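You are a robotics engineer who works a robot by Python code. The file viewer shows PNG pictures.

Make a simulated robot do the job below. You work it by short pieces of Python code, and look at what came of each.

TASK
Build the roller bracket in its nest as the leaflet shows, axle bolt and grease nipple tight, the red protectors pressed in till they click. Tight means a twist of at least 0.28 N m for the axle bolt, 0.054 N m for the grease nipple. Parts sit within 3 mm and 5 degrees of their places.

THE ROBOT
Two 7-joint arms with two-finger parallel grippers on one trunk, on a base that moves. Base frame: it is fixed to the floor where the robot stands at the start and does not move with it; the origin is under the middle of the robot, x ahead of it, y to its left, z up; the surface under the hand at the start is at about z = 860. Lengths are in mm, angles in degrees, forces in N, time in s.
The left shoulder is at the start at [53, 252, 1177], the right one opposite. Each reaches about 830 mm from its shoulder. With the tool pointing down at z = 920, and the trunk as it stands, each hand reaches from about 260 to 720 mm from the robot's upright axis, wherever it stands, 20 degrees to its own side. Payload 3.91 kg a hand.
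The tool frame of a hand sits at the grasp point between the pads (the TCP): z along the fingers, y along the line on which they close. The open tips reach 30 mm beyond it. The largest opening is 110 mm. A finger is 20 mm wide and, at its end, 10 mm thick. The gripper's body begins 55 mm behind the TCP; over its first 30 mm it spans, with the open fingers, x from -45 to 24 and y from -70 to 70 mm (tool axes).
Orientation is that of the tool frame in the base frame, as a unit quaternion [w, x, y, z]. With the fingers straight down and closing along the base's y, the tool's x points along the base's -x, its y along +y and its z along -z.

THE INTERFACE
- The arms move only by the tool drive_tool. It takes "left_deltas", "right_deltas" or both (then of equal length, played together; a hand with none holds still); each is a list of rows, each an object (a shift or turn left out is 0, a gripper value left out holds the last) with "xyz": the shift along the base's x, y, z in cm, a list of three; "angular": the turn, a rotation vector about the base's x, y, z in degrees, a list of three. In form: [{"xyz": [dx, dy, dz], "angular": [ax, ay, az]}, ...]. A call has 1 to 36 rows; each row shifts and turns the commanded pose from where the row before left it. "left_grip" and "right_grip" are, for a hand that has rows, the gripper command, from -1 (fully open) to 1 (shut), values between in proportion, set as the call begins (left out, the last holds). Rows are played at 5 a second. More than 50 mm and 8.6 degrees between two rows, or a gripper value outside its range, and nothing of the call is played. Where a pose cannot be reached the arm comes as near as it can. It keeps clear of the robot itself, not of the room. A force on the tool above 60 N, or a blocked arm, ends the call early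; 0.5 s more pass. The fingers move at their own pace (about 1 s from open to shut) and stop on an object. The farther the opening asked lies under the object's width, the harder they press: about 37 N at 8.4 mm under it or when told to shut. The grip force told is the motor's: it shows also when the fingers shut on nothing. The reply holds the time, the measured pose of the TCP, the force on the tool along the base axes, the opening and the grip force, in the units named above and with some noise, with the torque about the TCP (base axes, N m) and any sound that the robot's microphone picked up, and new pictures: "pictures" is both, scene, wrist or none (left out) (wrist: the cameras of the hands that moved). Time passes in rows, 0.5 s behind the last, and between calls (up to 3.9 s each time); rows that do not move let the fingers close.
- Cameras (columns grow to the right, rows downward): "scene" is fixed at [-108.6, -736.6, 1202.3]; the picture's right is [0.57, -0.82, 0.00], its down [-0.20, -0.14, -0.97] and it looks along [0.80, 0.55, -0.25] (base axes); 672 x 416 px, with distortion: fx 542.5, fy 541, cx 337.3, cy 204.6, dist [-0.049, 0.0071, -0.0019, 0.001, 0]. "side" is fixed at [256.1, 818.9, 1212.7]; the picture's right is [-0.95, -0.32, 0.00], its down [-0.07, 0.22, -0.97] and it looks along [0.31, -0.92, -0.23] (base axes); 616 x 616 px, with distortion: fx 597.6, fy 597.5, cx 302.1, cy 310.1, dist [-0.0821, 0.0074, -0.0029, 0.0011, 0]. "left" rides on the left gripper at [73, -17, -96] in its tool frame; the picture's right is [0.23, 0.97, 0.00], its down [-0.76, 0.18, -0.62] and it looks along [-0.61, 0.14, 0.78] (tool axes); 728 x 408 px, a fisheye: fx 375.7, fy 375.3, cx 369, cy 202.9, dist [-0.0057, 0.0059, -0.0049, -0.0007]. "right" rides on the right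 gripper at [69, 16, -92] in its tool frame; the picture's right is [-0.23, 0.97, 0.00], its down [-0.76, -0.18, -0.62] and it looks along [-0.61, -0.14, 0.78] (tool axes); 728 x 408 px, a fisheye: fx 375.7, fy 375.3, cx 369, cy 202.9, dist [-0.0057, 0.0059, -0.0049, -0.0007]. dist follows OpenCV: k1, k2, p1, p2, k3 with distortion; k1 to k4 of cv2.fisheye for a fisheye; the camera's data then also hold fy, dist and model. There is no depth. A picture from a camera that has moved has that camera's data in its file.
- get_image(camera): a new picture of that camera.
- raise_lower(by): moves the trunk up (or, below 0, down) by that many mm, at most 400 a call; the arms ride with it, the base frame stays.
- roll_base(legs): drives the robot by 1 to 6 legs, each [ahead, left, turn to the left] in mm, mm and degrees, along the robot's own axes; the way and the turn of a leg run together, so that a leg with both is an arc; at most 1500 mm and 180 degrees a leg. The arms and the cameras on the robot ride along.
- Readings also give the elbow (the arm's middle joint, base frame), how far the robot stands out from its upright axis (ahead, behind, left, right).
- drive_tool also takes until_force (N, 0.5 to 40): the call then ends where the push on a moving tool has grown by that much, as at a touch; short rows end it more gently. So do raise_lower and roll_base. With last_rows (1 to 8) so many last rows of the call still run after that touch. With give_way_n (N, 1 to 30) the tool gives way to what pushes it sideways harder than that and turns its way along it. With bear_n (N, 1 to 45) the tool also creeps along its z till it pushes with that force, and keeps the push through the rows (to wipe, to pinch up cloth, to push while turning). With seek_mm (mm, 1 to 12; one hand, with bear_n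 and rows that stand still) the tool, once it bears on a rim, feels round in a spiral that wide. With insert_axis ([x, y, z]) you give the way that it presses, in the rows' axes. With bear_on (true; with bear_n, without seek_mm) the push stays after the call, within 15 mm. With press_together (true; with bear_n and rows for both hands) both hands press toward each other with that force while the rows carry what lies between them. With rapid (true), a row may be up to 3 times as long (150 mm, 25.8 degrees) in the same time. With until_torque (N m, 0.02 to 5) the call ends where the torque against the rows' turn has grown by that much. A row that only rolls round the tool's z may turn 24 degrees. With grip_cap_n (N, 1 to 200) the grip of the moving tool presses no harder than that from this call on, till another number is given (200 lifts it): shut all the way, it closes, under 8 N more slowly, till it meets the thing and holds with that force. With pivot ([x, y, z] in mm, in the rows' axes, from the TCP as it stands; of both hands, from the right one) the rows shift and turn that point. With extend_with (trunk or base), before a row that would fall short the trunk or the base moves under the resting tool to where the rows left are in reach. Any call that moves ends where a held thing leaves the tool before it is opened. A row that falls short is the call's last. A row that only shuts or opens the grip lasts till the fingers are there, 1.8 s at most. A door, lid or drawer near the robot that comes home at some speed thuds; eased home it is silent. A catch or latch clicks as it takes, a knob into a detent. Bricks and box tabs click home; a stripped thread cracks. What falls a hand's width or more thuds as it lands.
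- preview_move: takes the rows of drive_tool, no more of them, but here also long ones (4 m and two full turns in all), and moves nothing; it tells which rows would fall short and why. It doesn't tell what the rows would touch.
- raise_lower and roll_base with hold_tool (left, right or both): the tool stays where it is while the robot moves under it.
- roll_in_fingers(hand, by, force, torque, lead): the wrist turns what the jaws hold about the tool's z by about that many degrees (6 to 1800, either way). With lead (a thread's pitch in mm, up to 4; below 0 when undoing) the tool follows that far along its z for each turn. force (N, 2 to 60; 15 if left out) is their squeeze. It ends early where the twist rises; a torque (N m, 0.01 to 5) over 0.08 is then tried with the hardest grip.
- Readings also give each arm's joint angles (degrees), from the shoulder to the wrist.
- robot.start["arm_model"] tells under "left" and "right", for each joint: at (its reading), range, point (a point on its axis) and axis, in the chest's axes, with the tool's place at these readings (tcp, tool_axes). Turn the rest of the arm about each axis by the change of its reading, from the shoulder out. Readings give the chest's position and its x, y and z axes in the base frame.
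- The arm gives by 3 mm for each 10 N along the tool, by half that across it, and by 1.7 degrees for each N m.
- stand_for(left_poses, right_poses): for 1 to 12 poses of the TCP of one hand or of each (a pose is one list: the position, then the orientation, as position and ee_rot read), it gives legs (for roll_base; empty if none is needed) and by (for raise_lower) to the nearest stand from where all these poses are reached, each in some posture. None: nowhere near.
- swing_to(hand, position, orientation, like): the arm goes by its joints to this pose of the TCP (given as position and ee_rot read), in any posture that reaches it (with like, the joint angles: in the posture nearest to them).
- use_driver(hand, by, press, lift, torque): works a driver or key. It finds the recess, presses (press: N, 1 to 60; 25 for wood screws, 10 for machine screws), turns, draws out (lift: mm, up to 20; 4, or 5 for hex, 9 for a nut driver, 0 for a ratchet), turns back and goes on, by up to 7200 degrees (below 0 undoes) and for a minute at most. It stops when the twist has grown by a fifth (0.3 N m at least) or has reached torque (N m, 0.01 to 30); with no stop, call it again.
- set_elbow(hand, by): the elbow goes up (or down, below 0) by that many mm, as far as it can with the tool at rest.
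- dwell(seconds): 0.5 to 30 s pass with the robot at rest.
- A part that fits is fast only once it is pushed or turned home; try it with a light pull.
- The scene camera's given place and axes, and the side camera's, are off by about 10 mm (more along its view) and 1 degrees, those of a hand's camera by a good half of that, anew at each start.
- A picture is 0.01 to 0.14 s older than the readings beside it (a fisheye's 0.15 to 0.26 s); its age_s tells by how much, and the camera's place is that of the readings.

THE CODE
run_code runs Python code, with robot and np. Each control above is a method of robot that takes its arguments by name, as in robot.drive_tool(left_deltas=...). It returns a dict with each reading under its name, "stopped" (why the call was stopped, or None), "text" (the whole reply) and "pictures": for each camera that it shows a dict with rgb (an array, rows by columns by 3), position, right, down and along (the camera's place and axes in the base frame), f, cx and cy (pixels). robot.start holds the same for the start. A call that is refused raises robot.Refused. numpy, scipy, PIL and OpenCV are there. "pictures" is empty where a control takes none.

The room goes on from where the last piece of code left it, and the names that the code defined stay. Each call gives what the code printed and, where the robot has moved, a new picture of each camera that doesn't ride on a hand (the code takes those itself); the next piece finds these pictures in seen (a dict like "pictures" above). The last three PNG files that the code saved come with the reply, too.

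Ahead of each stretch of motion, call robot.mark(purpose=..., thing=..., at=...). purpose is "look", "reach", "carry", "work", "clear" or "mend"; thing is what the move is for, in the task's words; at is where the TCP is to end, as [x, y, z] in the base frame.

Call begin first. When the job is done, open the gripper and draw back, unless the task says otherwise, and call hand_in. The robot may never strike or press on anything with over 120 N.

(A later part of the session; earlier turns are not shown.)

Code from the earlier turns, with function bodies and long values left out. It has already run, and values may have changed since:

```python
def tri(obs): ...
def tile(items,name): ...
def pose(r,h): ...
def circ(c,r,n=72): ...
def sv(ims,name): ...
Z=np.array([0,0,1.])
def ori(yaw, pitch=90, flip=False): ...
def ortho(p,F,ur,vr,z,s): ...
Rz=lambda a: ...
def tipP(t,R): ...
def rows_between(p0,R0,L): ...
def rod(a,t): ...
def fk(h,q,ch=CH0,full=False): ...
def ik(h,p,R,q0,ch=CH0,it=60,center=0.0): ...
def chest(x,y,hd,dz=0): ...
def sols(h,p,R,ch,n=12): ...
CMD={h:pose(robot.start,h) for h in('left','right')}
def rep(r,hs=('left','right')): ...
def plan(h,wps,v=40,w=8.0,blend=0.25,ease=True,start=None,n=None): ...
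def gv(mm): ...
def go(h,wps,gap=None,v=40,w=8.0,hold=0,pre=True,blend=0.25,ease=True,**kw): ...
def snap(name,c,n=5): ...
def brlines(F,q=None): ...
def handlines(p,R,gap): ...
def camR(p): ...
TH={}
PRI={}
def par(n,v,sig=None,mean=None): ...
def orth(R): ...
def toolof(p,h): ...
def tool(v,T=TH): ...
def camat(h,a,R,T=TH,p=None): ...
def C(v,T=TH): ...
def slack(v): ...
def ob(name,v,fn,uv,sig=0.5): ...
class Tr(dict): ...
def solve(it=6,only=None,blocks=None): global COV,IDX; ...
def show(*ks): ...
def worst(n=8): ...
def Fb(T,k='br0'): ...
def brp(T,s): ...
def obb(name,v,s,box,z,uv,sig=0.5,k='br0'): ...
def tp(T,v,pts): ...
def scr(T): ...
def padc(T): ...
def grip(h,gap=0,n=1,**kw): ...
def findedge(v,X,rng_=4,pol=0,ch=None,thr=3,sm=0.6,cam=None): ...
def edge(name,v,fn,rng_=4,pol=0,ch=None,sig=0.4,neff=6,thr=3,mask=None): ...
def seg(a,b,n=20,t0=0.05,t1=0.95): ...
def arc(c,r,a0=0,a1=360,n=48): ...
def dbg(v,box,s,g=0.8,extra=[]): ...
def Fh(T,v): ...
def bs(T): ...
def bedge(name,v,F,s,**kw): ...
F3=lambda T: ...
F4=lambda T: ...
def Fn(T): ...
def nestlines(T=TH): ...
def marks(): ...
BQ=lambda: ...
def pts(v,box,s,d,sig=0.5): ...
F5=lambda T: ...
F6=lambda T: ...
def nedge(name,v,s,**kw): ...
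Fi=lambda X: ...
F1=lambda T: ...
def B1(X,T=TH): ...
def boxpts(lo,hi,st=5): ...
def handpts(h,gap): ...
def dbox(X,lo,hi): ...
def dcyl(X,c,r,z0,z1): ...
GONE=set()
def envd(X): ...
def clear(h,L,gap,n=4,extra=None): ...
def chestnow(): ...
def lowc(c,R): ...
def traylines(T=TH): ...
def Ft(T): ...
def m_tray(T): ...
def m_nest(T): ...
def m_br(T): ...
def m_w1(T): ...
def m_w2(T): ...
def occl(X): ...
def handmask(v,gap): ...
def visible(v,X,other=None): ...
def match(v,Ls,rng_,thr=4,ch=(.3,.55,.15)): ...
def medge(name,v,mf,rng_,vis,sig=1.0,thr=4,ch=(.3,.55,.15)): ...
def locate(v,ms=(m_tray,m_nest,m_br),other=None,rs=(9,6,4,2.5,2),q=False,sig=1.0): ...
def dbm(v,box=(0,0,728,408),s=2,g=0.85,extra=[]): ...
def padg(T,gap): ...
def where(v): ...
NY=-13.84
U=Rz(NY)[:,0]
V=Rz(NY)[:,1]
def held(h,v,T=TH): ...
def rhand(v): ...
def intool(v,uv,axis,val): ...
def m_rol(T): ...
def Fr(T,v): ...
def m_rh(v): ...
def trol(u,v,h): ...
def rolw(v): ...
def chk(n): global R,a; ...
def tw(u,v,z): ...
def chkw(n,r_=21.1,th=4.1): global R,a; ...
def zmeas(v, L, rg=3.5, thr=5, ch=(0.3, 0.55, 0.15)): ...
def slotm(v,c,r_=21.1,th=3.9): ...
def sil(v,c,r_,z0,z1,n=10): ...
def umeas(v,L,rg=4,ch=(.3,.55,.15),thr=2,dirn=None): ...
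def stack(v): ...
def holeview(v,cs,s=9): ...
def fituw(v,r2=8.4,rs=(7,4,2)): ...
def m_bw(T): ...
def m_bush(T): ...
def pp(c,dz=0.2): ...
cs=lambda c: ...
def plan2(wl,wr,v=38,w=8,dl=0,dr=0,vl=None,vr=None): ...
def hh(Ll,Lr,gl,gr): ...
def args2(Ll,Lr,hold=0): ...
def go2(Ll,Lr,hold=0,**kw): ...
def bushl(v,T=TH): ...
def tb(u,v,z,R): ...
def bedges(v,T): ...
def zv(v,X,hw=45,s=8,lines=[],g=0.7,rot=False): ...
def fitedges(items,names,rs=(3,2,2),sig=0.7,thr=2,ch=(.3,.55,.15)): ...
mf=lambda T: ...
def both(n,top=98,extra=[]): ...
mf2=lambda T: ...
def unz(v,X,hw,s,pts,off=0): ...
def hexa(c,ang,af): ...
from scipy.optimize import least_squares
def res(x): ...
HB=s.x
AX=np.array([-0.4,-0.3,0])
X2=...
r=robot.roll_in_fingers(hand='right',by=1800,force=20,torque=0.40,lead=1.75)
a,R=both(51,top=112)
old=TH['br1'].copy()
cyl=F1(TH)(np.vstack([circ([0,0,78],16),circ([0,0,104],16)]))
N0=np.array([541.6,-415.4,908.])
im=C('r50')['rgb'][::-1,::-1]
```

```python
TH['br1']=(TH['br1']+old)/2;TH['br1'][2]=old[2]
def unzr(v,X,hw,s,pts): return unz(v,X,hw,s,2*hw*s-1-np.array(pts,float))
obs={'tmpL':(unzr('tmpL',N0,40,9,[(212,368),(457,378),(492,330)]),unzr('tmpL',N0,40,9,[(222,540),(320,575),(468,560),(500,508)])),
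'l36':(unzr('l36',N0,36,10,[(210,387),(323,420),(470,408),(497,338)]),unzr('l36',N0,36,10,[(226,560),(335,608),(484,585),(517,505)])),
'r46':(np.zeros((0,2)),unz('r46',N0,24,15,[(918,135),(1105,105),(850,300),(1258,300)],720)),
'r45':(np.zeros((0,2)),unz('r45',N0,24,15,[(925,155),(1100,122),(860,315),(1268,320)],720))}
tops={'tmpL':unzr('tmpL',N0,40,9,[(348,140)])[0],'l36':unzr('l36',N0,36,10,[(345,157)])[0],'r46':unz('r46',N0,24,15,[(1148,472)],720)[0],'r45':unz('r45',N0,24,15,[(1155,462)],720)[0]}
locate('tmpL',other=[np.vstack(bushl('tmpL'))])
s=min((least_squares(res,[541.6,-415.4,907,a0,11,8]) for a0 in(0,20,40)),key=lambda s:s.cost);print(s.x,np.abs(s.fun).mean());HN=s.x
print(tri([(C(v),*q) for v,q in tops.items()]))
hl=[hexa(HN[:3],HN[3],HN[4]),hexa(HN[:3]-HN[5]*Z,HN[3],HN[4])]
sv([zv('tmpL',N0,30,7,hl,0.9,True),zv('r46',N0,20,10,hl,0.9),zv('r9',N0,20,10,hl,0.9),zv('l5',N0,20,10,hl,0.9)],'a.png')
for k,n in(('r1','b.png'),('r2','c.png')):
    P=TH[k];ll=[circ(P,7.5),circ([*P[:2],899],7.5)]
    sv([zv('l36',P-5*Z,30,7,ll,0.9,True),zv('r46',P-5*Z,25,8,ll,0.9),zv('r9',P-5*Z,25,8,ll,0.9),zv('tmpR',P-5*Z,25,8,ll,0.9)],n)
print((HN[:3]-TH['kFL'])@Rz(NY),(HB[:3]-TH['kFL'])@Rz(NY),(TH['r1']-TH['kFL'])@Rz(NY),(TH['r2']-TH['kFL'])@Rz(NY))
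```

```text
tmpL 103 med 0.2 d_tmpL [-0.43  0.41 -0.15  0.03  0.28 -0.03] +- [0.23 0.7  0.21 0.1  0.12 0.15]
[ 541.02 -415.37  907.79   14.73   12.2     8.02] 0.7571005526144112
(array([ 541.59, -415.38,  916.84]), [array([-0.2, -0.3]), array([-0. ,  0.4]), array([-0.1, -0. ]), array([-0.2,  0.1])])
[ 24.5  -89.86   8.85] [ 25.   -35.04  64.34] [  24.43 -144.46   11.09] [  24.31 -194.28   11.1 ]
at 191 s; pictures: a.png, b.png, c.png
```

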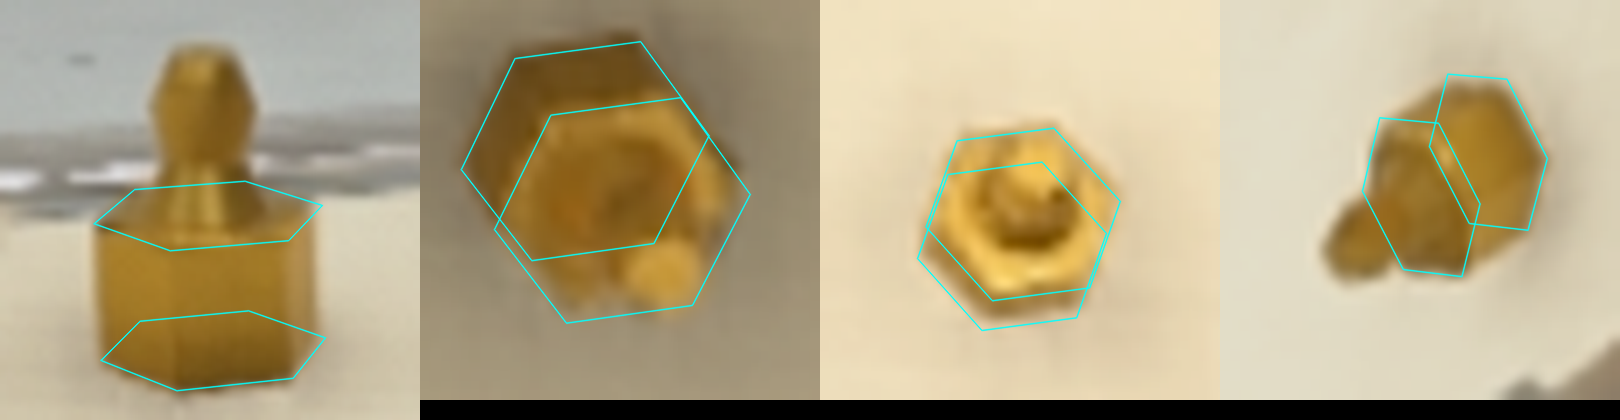

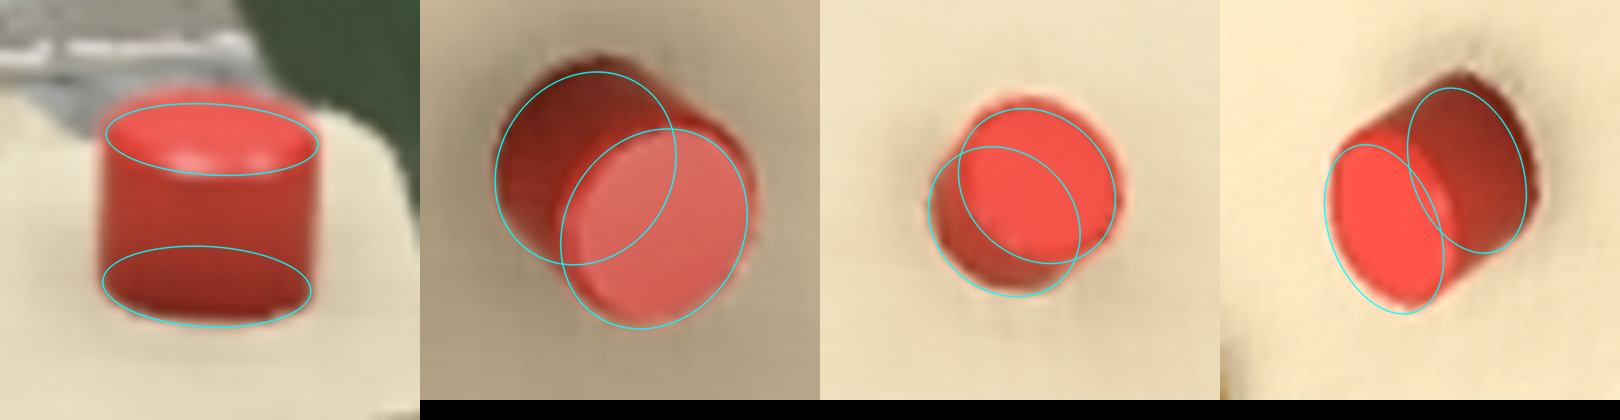

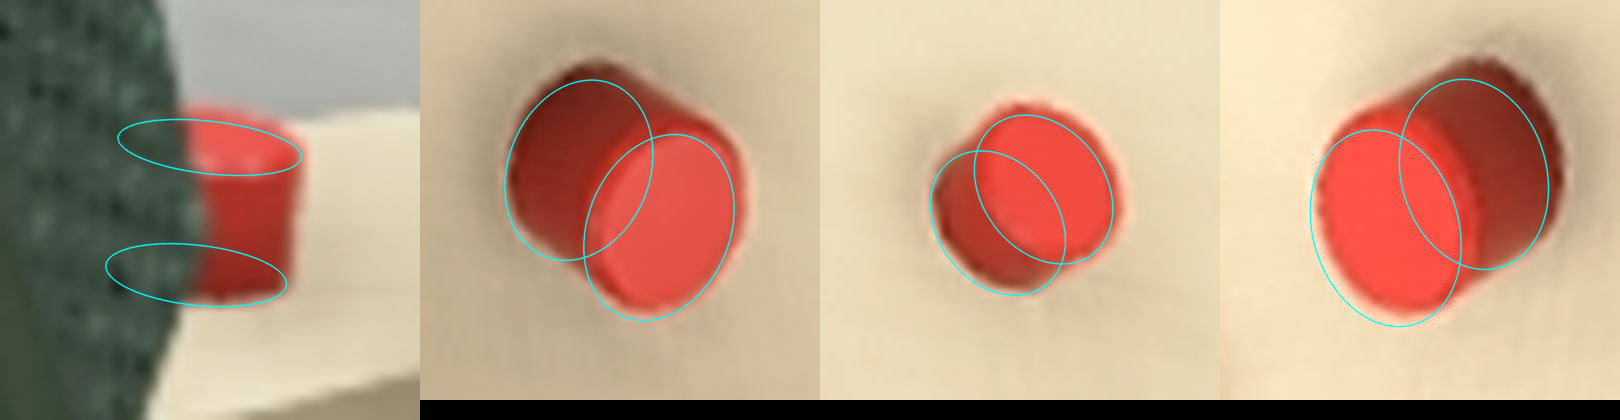

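```python
HN=np.array([541.55,-415.4,907.4,NY+30,12.0,8.0]);TH['nip']=np.array([541.55,-415.4,916.8])
# bolt-top hole from the last view
par('bhole',[0,0,101.9],[1,1,.3]);par('bhr',[3.0],[.3])
fitedges([('r51',lambda T:[F1(T)(arc(T['bhole'],T['bhr'][0]))])],['bhole','bhr'])
a,R=tool('r51');print('bolt head top from left cam');
Rn=ori(NY-30,90);gn=np.array([*HN[:2],899.3+2.4+30.2])-Rn@AX
p0,R0=CMD['right'];e0=-1.0*U-0.3*V+0.3*Z
w=[(p0+Z*32,Rz(8)@R0),(gn-e0+Z*95+V*40,Rz(-25)@Rn),(gn-e0+Z*40,Rn),(gn-e0+Z*10,Rn)]
rows,L=plan('right',w);print(len(rows),clear('right',L,30,5));print([B1(l[0]).round(0) for l in L[:5]])
robot.mark(purpose='reach',thing='grease nipple',at=list(map(float,gn)))
r=go('right',w,gap=30,hold=3)
snap('r52','right');snap('l52','left')
locate('r52');a,R=where('r52');print('tcp-goal',(a-gn)@Rz(NY))
locate('l52',other=rhand('r52')+[cyl])
hl=[hexa(HN[:3],HN[3],HN[4]),hexa(HN[:3]-HN[5]*Z,HN[3],HN[4])]
sv([dbm('r52',s=1),zv('r52',HN[:3],35,8,hl,0.9)],'a.png');sv([zv('l52',F1(TH)([0,0,90]),30,12,[],rot=True),zv('l52',F1(TH)([0,0,90]),30,12,[F1(TH)(circ([0,0,101.7],11)),F1(TH)(circ([0,0,87.6],11))],rot=True)],'b.png')
```

```text
r51 48 0.26
bhole [  0.61   0.6  101.96] +- [0.17 0.14 0.29]
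bhr [3.07] +- [0.05]
bolt head top from left cam
16 [(('fing', 'nip'), (7.6, 15)), (('fing', 'tray'), (12.7, 15)), (('fing', 'r1'), (20.0, 15)), (('fing', 'upper'), (23.2, 0)), (('fing', 'back'), (25.4, 0))]
[array([  2.,   1., 131.]), array([  3.,  -1., 148.]), array([  9., -22., 152.]), array([ 16., -46., 152.]), array([ 24., -71., 151.])]
t 195.0 stopped: None
right [ 540.4 -414.9  942.2] err [-2.27  0.94  0.6 ] rot err [-0.06  0.15 -0.1 ] F [0.0, 0.3, -1.0] M [0.0, -0.01, -0.02] gap 30.7 0.0 q [103.0, 33.4, -82.8, 89.8, 81.7, -91.9, -97.4]
  >> left_mean force: [0.34, 0.02, 0.29]
  >> right_mean force: [-0.2, 0.07, 0.28]
  >> right joints allow a turn about the tool's z of: [270.0, -70.0]
r52 169 med 0.3 d_r52 [-0.76  0.96  0.88  0.01  0.47  0.13] +- [0.14 0.34 0.18 0.11 0.09 0.04]
r52 true-cmd uvz [-1.92 -1.13  1.7 ] rot uvz [-0.31  0.45  0.09]
tcp-goal [-0.92 -0.83 11.4 ]
l52 236 med 0.37 d_l52 [-0.2   0.78 -0.47 -0.23  0.15 -0.17] +- [0.33 0.29 0.26 0.1  0.06 0.12]
at 195 s; pictures: scene, side, a.png, b.png
```

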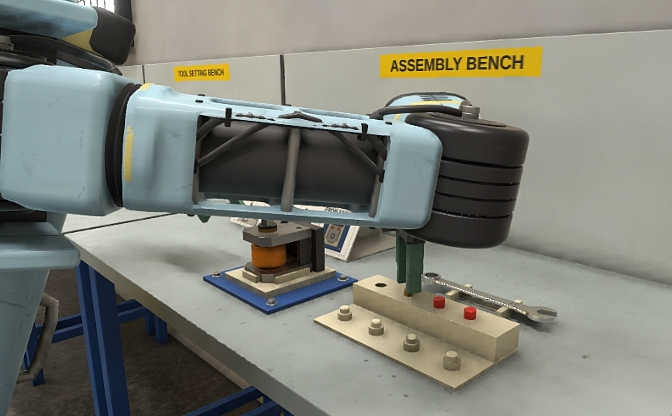

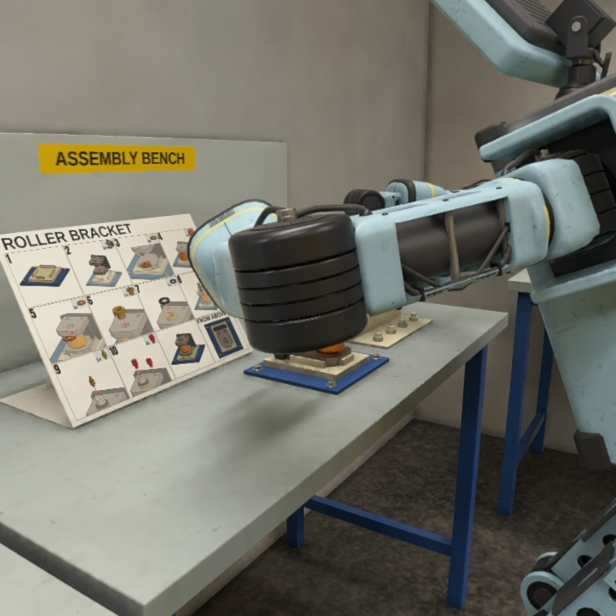

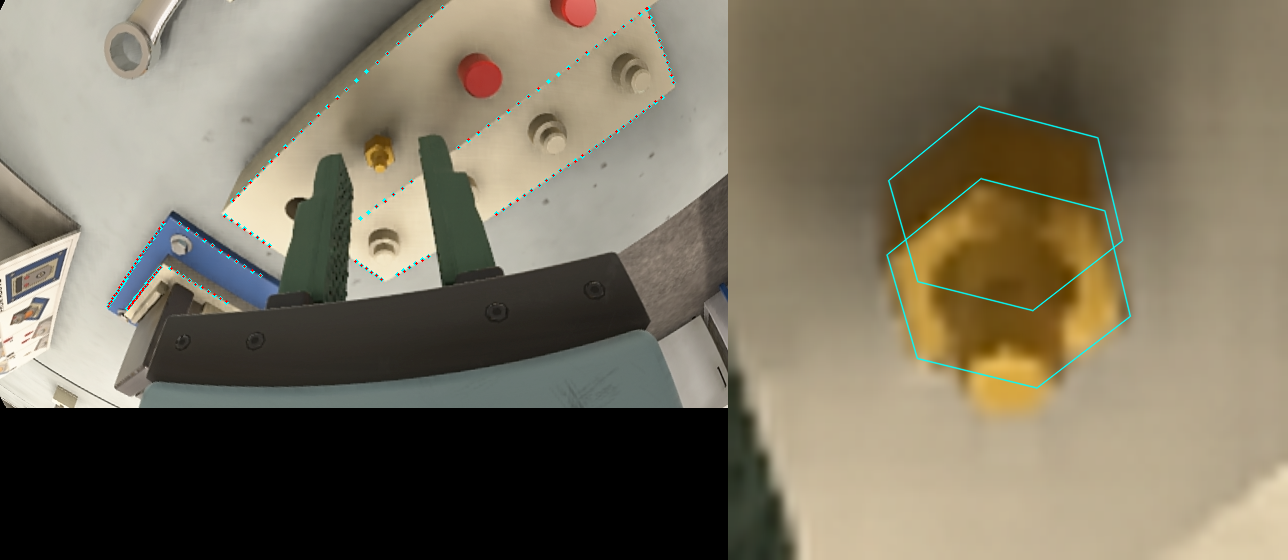

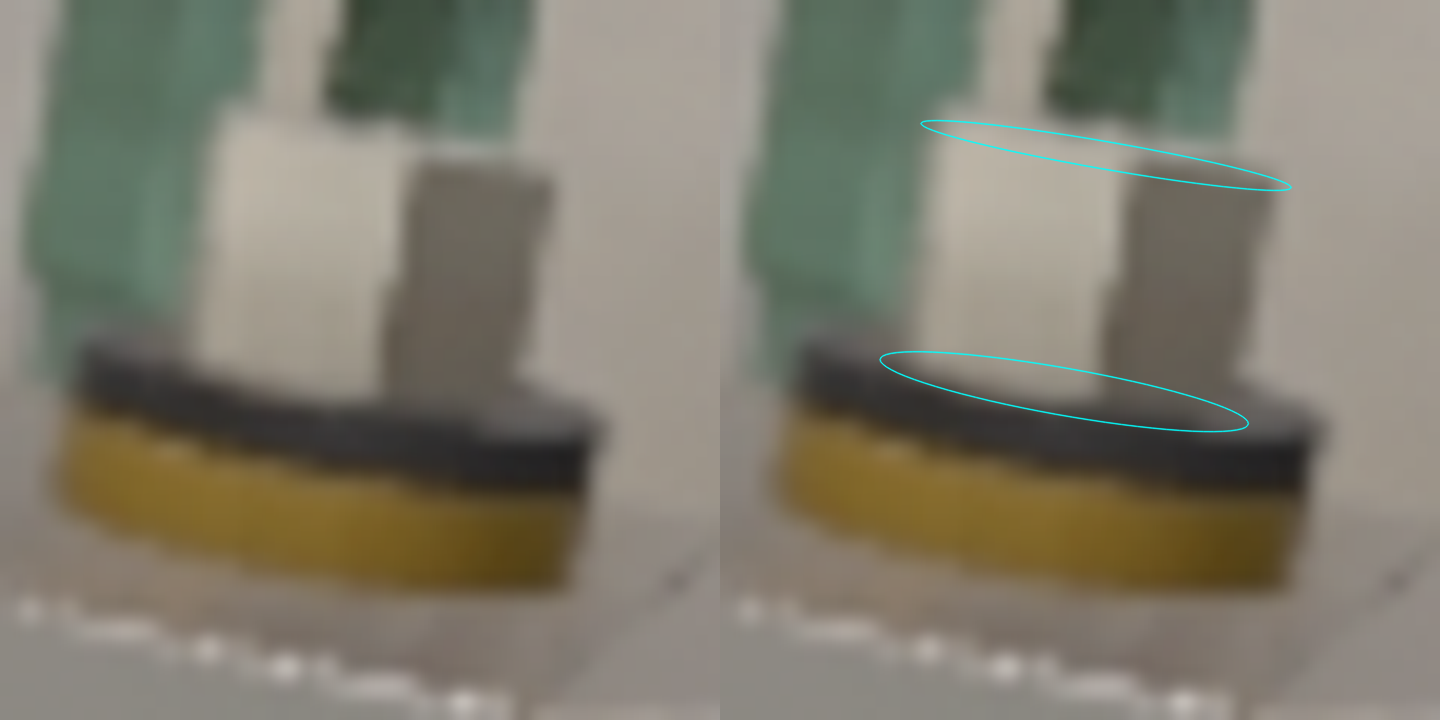

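```python
p0=CMD['right'][0]
r=go('right',[(p0+0.6*U+0.55*V-11.4*Z,Rn)],gap=19,v=15,hold=0)
r=grip('right',0,3,grip_cap_n=20)
snap('r53','right');locate('r53');a,R=where('r53');print('axis-nip',(a+R@AX-HN[:3])@Rz(NY))
sv([dbm('r53',s=1),zv('r53',HN[:3],35,10,hl+[circ(TH['nip'],1.6)],0.8)],'a.png')
```

```text
t 196.1 stopped: None
right [ 541.7 -416.3  930.6] err [-1.69 -0.85  0.4 ] rot err [-0.06  0.15 -0.1 ] F [1.0, -0.5, -0.3] M [0.01, 0.02, -0.01] gap 18.6 0.1 q [101.8, 33.1, -83.2, 89.0, 80.7, -90.8, -97.7]
  >> right joints allow a turn about the tool's z of: [270.0, -70.0]
t 197.2 stopped: None
right [ 541.  -416.9  930.2] err [-2.39 -1.45  0.  ] rot err [-0.06  0.15 -0.1 ] F [0.1, -0.2, -0.2] M [0.02, -0.01, 0.0] gap 11.2 18.2 q [102.4, 33.1, -84.3, 88.9, 81.4, -90.1, -97.7]
  >> left_mean force: [0.31, -0.09, -0.12]
  >> right_mean force: [0.05, -0.08, 0.54]
  >> right joints allow a turn about the tool's z of: [270.0, -70.0]
r53 155 med 0.39 d_r53 [0.49 0.47 0.7  0.17 0.35 0.2 ] +- [0.13 0.33 0.17 0.11 0.08 0.04]
r53 true-cmd uvz [-1.51 -1.61  0.59] rot uvz [-0.25  0.45  0.04]
axis-nip [ 0.09 -0.76 23.39]
at 197 s; pictures: scene, side, a.png
```

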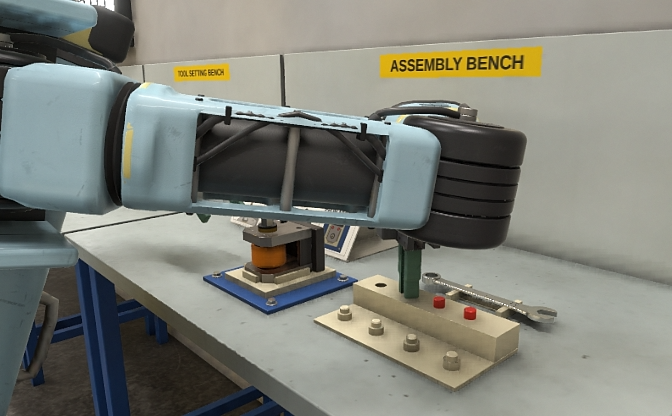

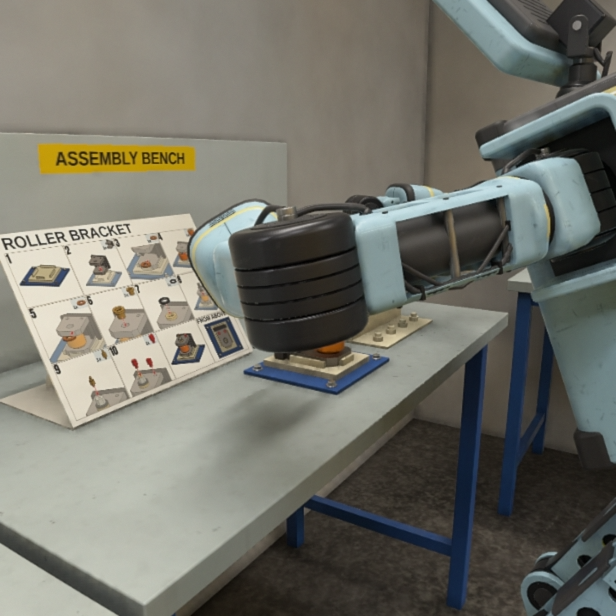

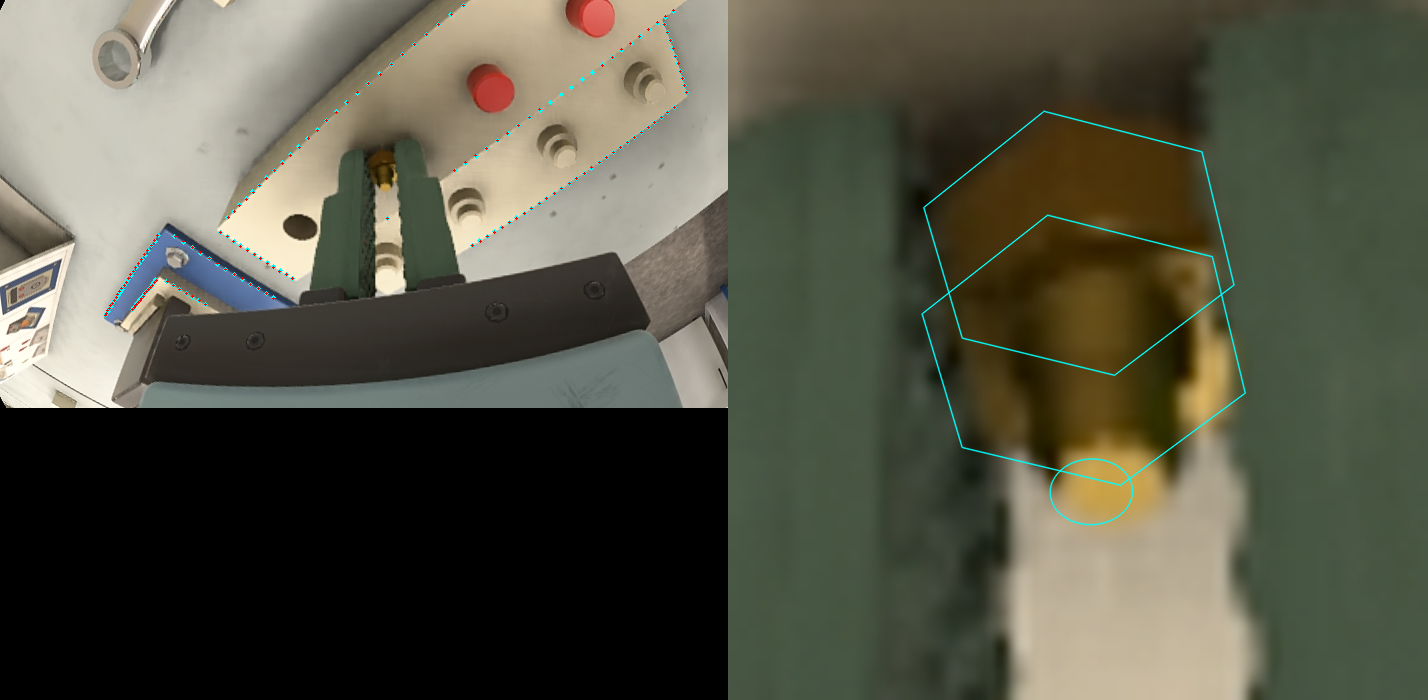

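```python
GONE.add('nip');hn=R.T@(np.array([*HN[:2],899.3])-a);hn[1]=-0.3;RN=R.copy();print(hn)
p0=CMD['right'][0];e0=-1.6*U-1.6*V+0.6*Z
BH=np.array([0.4,0.4,102.2]);pn=F1(TH)(BH+[0,0,15])-Rn@hn-e0
w=[(p0+Z*40,Rn),(p0+Z*95+V*90,Rn),(pn+Z*18-V*25,Rn),(pn,Rn)]
rows,L=plan('right',w,v=35);print(len(rows),[(l[0]-p0).round(1) for l in L[:3]])
robot.mark(purpose='carry',thing='grease nipple',at=list(map(float,pn-Z*11)))
r=go('right',w,v=35,hold=3)
a,R=both(54,top=125)
print('hex bottom',B1(a+R@hn))
def nipl(a,R): return [(l@RN+hn)@R.T+a for l in(hexa([0,0,0],HN[3],11.6),hexa([0,0,8],HN[3],11.6),circ([0,0,17.5],1.8),circ([0,0,-7],2.7))]
X3=F1(TH)([0,0,110]);hol=[F1(TH)(circ(BH,3.1))]
sv([dbm('r54',s=1),dbm('l54',s=1)],'a.png')
sv([zv('r54',X3,36,10),zv('r54',X3,36,10,nipl(a,R)+hol)],'b.png');sv([zv('l54',X3,30,12,rot=True),zv('l54',X3,30,12,nipl(a,R)[::3]+hol,rot=True)],'c.png')
```

```text
[-0.71 -0.3  31.49]
12 [array([ 0. ,  0. , 11.1]), array([ 0.4,  1.8, 32.2]), array([ 5.4, 21.9, 53.8])]
t 200.3 stopped: None
right [ 538.6 -150.2 1028.6] err [-3.12  1.83  1.2 ] rot err [-0.06  0.15 -0.1 ] F [-0.7, -0.1, 0.4] M [0.02, -0.01, 0.0] gap 11.2 18.0 q [111.9, -1.1, -81.6, 80.0, 87.8, -98.4, -72.2]
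  >> left_mean force: [0.35, 0.08, -0.2]
  >> right_mean force: [0.1, 0.4, -0.12]
  >> right joints allow a turn about the tool's z of: [240.0, -100.0]
r54 157 med 0.31 d_r54 [ 0.41  1.34  1.1   0.19  0.11 -0.05] +- [0.19 0.16 0.21 0.08 0.09 0.09]
r54 true-cmd uvz [-2.62 -0.51  0.16] rot uvz [-0.2   0.21 -0.1 ]
l54 240 med 0.32 d_l54 [-0.43  0.54 -0.67 -0.21  0.07 -0.2 ] +- [0.33 0.28 0.26 0.1  0.06 0.12]
hex bottom [ -0.74   1.38 116.76]
at 200 s; pictures: scene, side, a.png, b.png, c.png
```

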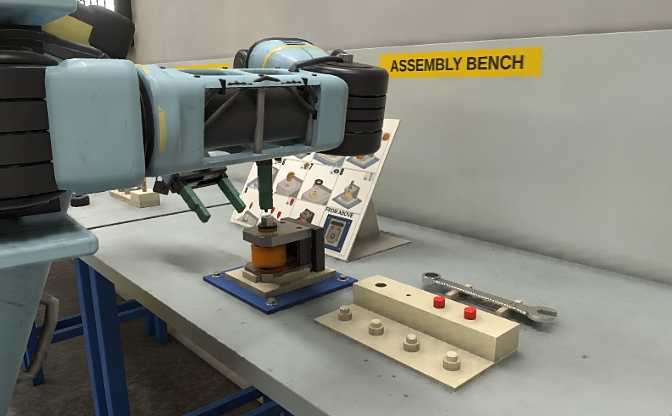

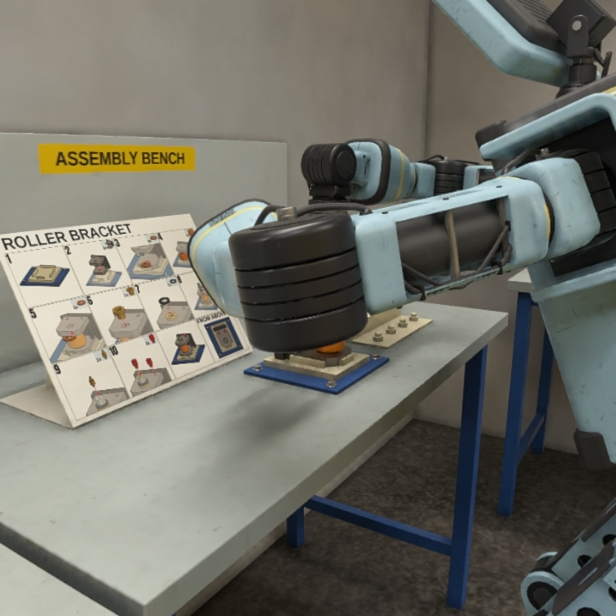

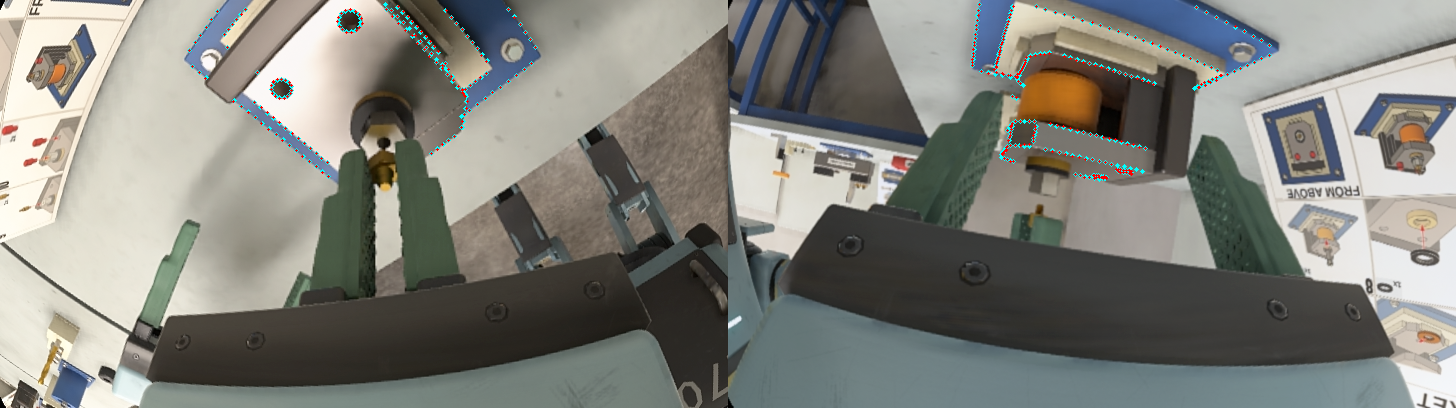

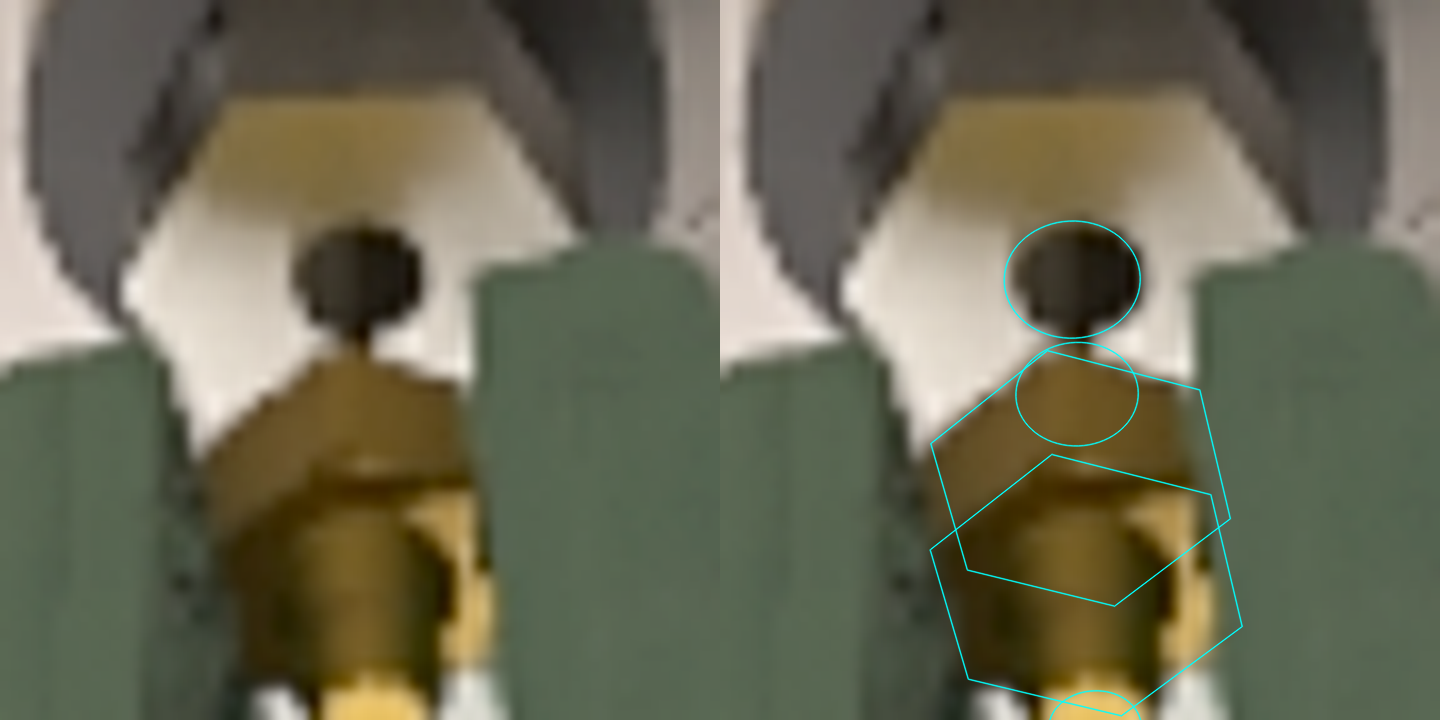

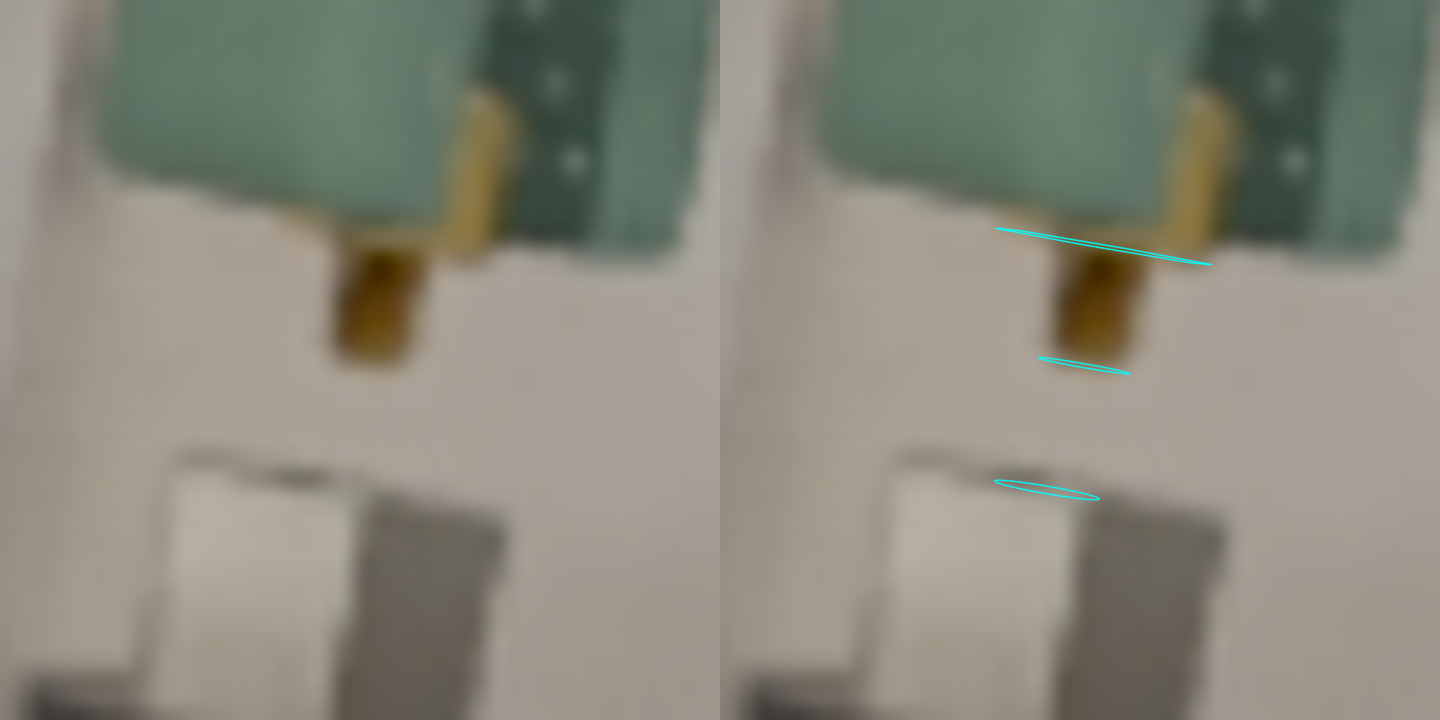

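```python
p0=CMD['right'][0]
r=go('right',[(p0+0.7*U-0.8*V-5.5*Z,Rn)],v=8,hold=3)
a,R=both(55,top=125)
print('hex bottom',B1(a+R@hn))
sv([zv('r55',X3,36,10),zv('r55',X3,36,10,nipl(a,R)+hol)],'b.png');sv([zv('l55',X3,30,12,rot=True),zv('l55',X3,30,12,nipl(a,R)[::3]+hol,rot=True)],'c.png')
```

```text
t 201.6 stopped: None
right [ 539.9 -152.9 1022.5] err [-2.31  0.08  0.6 ] rot err [-0.06  0.15 -0.1 ] F [0.7, 0.6, 0.0] M [0.0, 0.0, 0.01] gap 11.2 18.1 q [111.3, -0.8, -81.9, 80.1, 87.3, -98.0, -72.4]
  >> left_mean force: [-0.05, 0.06, 0.1]
  >> right_mean force: [0.1, -0.22, -0.19]
  >> right joints allow a turn about the tool's z of: [240.0, -100.0]
r55 160 med 0.33 d_r55 [1.62 0.05 0.85 0.08 0.09 0.05] +- [0.18 0.15 0.21 0.08 0.09 0.09]
r55 true-cmd uvz [-1.82 -1.24 -0.03] rot uvz [-0.23  0.17 -0.07]
l55 240 med 0.32 d_l55 [-0.14  0.54 -1.03 -0.31  0.13 -0.26] +- [0.33 0.28 0.26 0.1  0.06 0.12]
hex bottom [  0.79  -0.16 111.07]
at 202 s; pictures: scene, side, b.png, c.png
```

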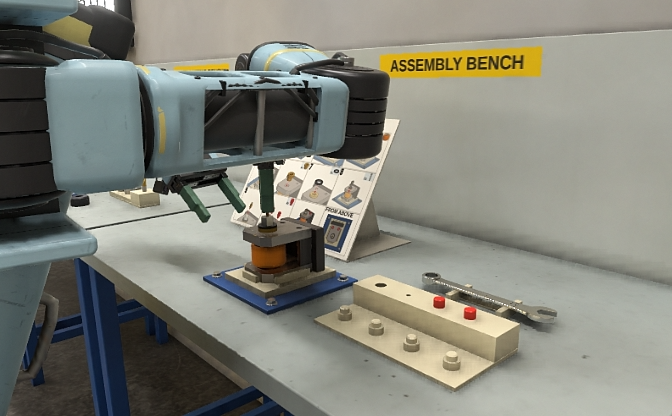

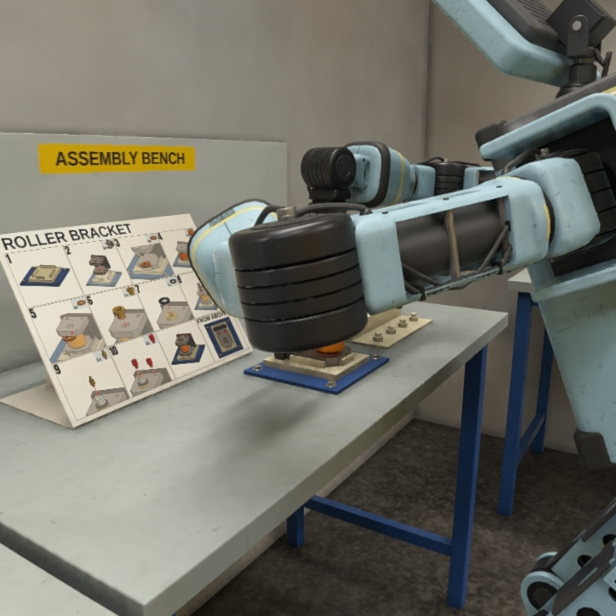

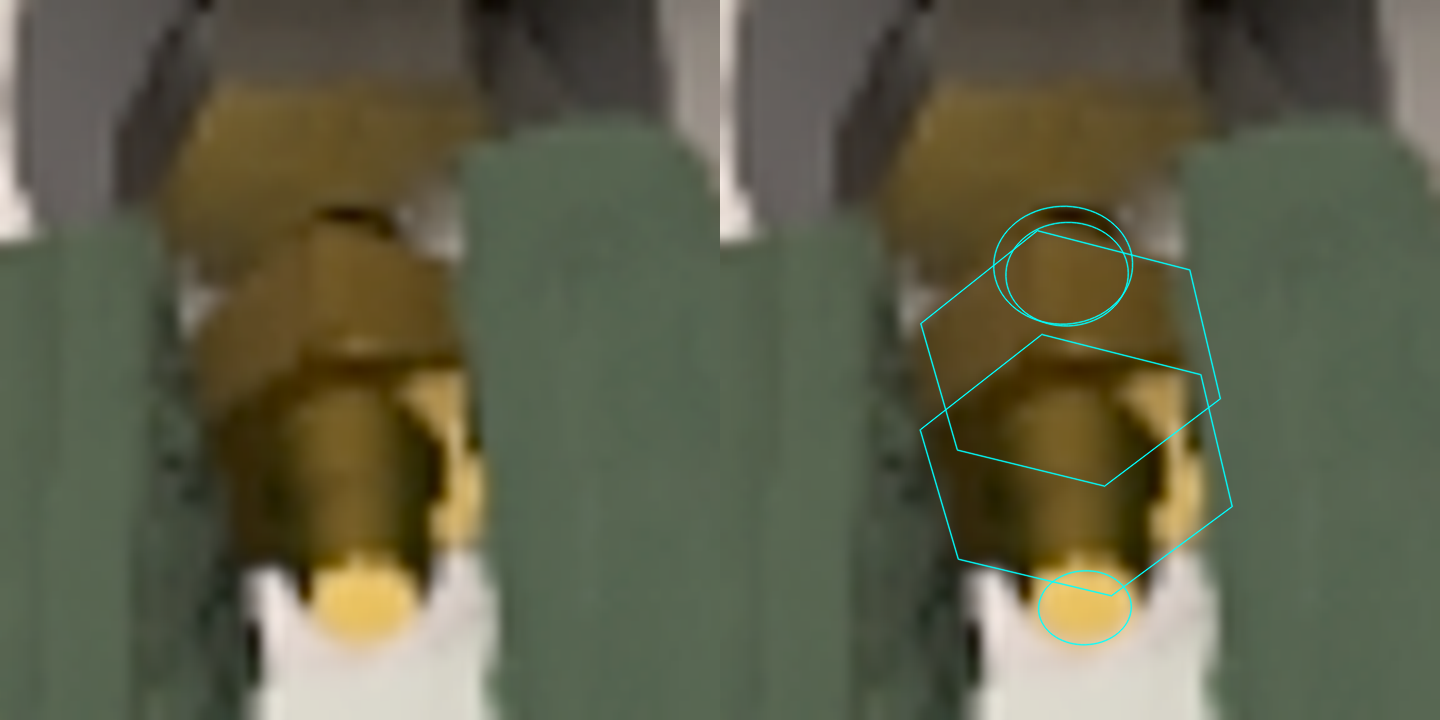

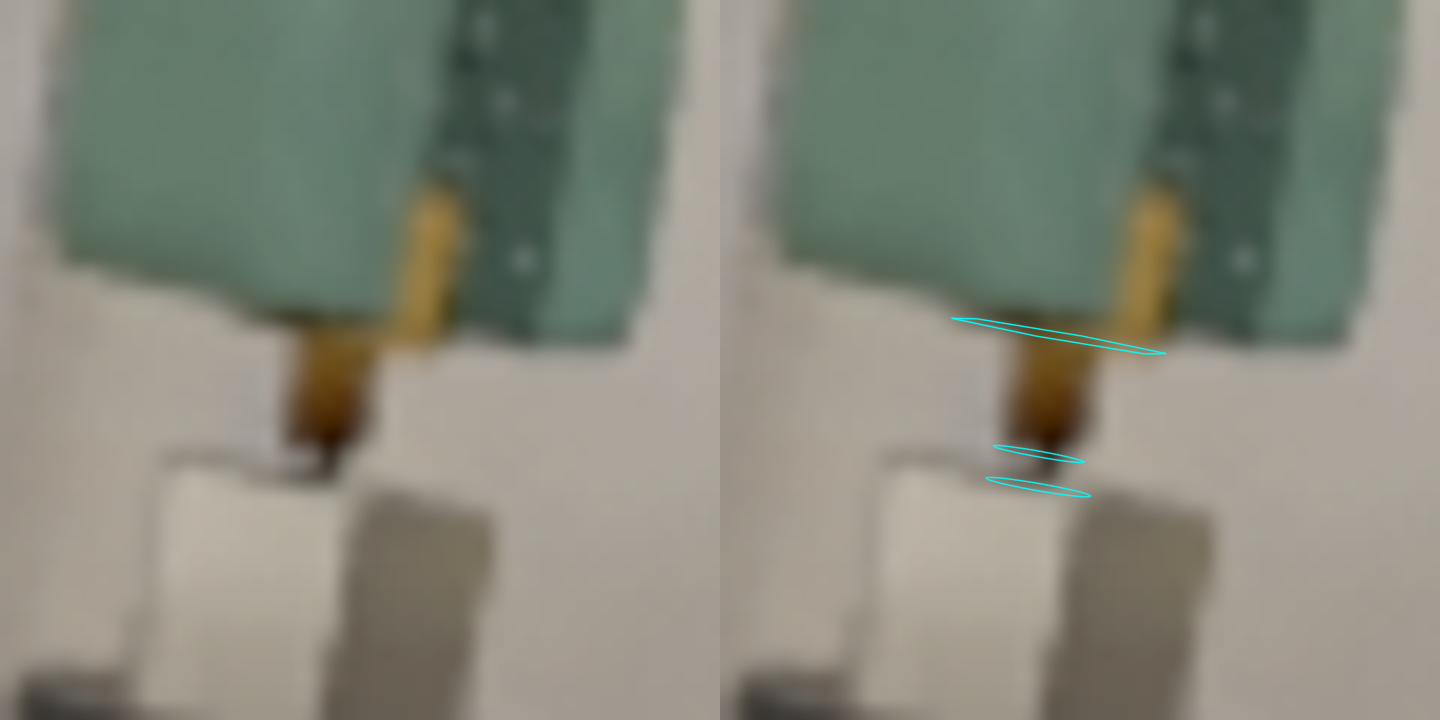

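```python
p0=CMD['right'][0];c=-0.55*U+0.45*V
L=[(p0+c-z*Z,Rn) for z in np.cumsum([0.5]+[1.1]*7)]
rows=rows_between(p0,Rn,L)+[{'xyz':[0,0,0]}]*2
r=robot.drive_tool(right_deltas=rows,until_force=3);CMD['right']=L[-1];rep(r,['right'])
if r['stopped']: CMD['right']=(np.array([*L[-1][0][:2],r['right_position'][2]-0.7]),Rn)
a,R=both(56,top=125)
print('hex bottom',B1(a+R@hn),'axis',B1(a+R@(AX+[0,0,27])))
sv([zv('r56',X3,36,10),zv('r56',X3,36,10,nipl(a,R)+hol)],'b.png');sv([zv('l56',X3,30,12,rot=True),zv('l56',X3,30,12,nipl(a,R)[::3]+hol,rot=True)],'c.png')
```

```text
t 203.3 stopped: stopped in row 6 (right hand): the force on the tool changed by as much as was asked; the commanded pose now lies on the row's line, as far along as the tool got
right [ 539.4 -152.4 1016.6] err [-2.38  0.01  2.9 ] rot err [-0.06  0.15 -0.1 ] F [1.0, 0.3, -0.1] M [0.0, 0.03, -0.01] gap 11.2 18.1 q [110.8, -0.8, -82.2, 80.3, 86.9, -97.6, -72.3]
  >> right joints allow a turn about the tool's z of: [240.0, -100.0]
  >> stopped in row 6 (right hand): the force on the tool changed by as much as was asked; the commanded pose now lies on the row's line, as far along as the tool got
r56 159 med 0.32 d_r56 [ 0.4   0.12  0.12  0.08  0.01 -0.03] +- [0.17 0.14 0.2  0.08 0.08 0.09]
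r56 true-cmd uvz [-2.08 -1.5   0.93] rot uvz [-0.18  0.16 -0.03]
l56 243 med 0.33 d_l56 [-0.36  0.55 -0.91 -0.25  0.05 -0.23] +- [0.33 0.28 0.26 0.1  0.06 0.12]
hex bottom [ -0.01   0.05 106.03] axis [  0.27  -0.09 110.52]
at 203 s; pictures: scene, side, b.png, c.png
```

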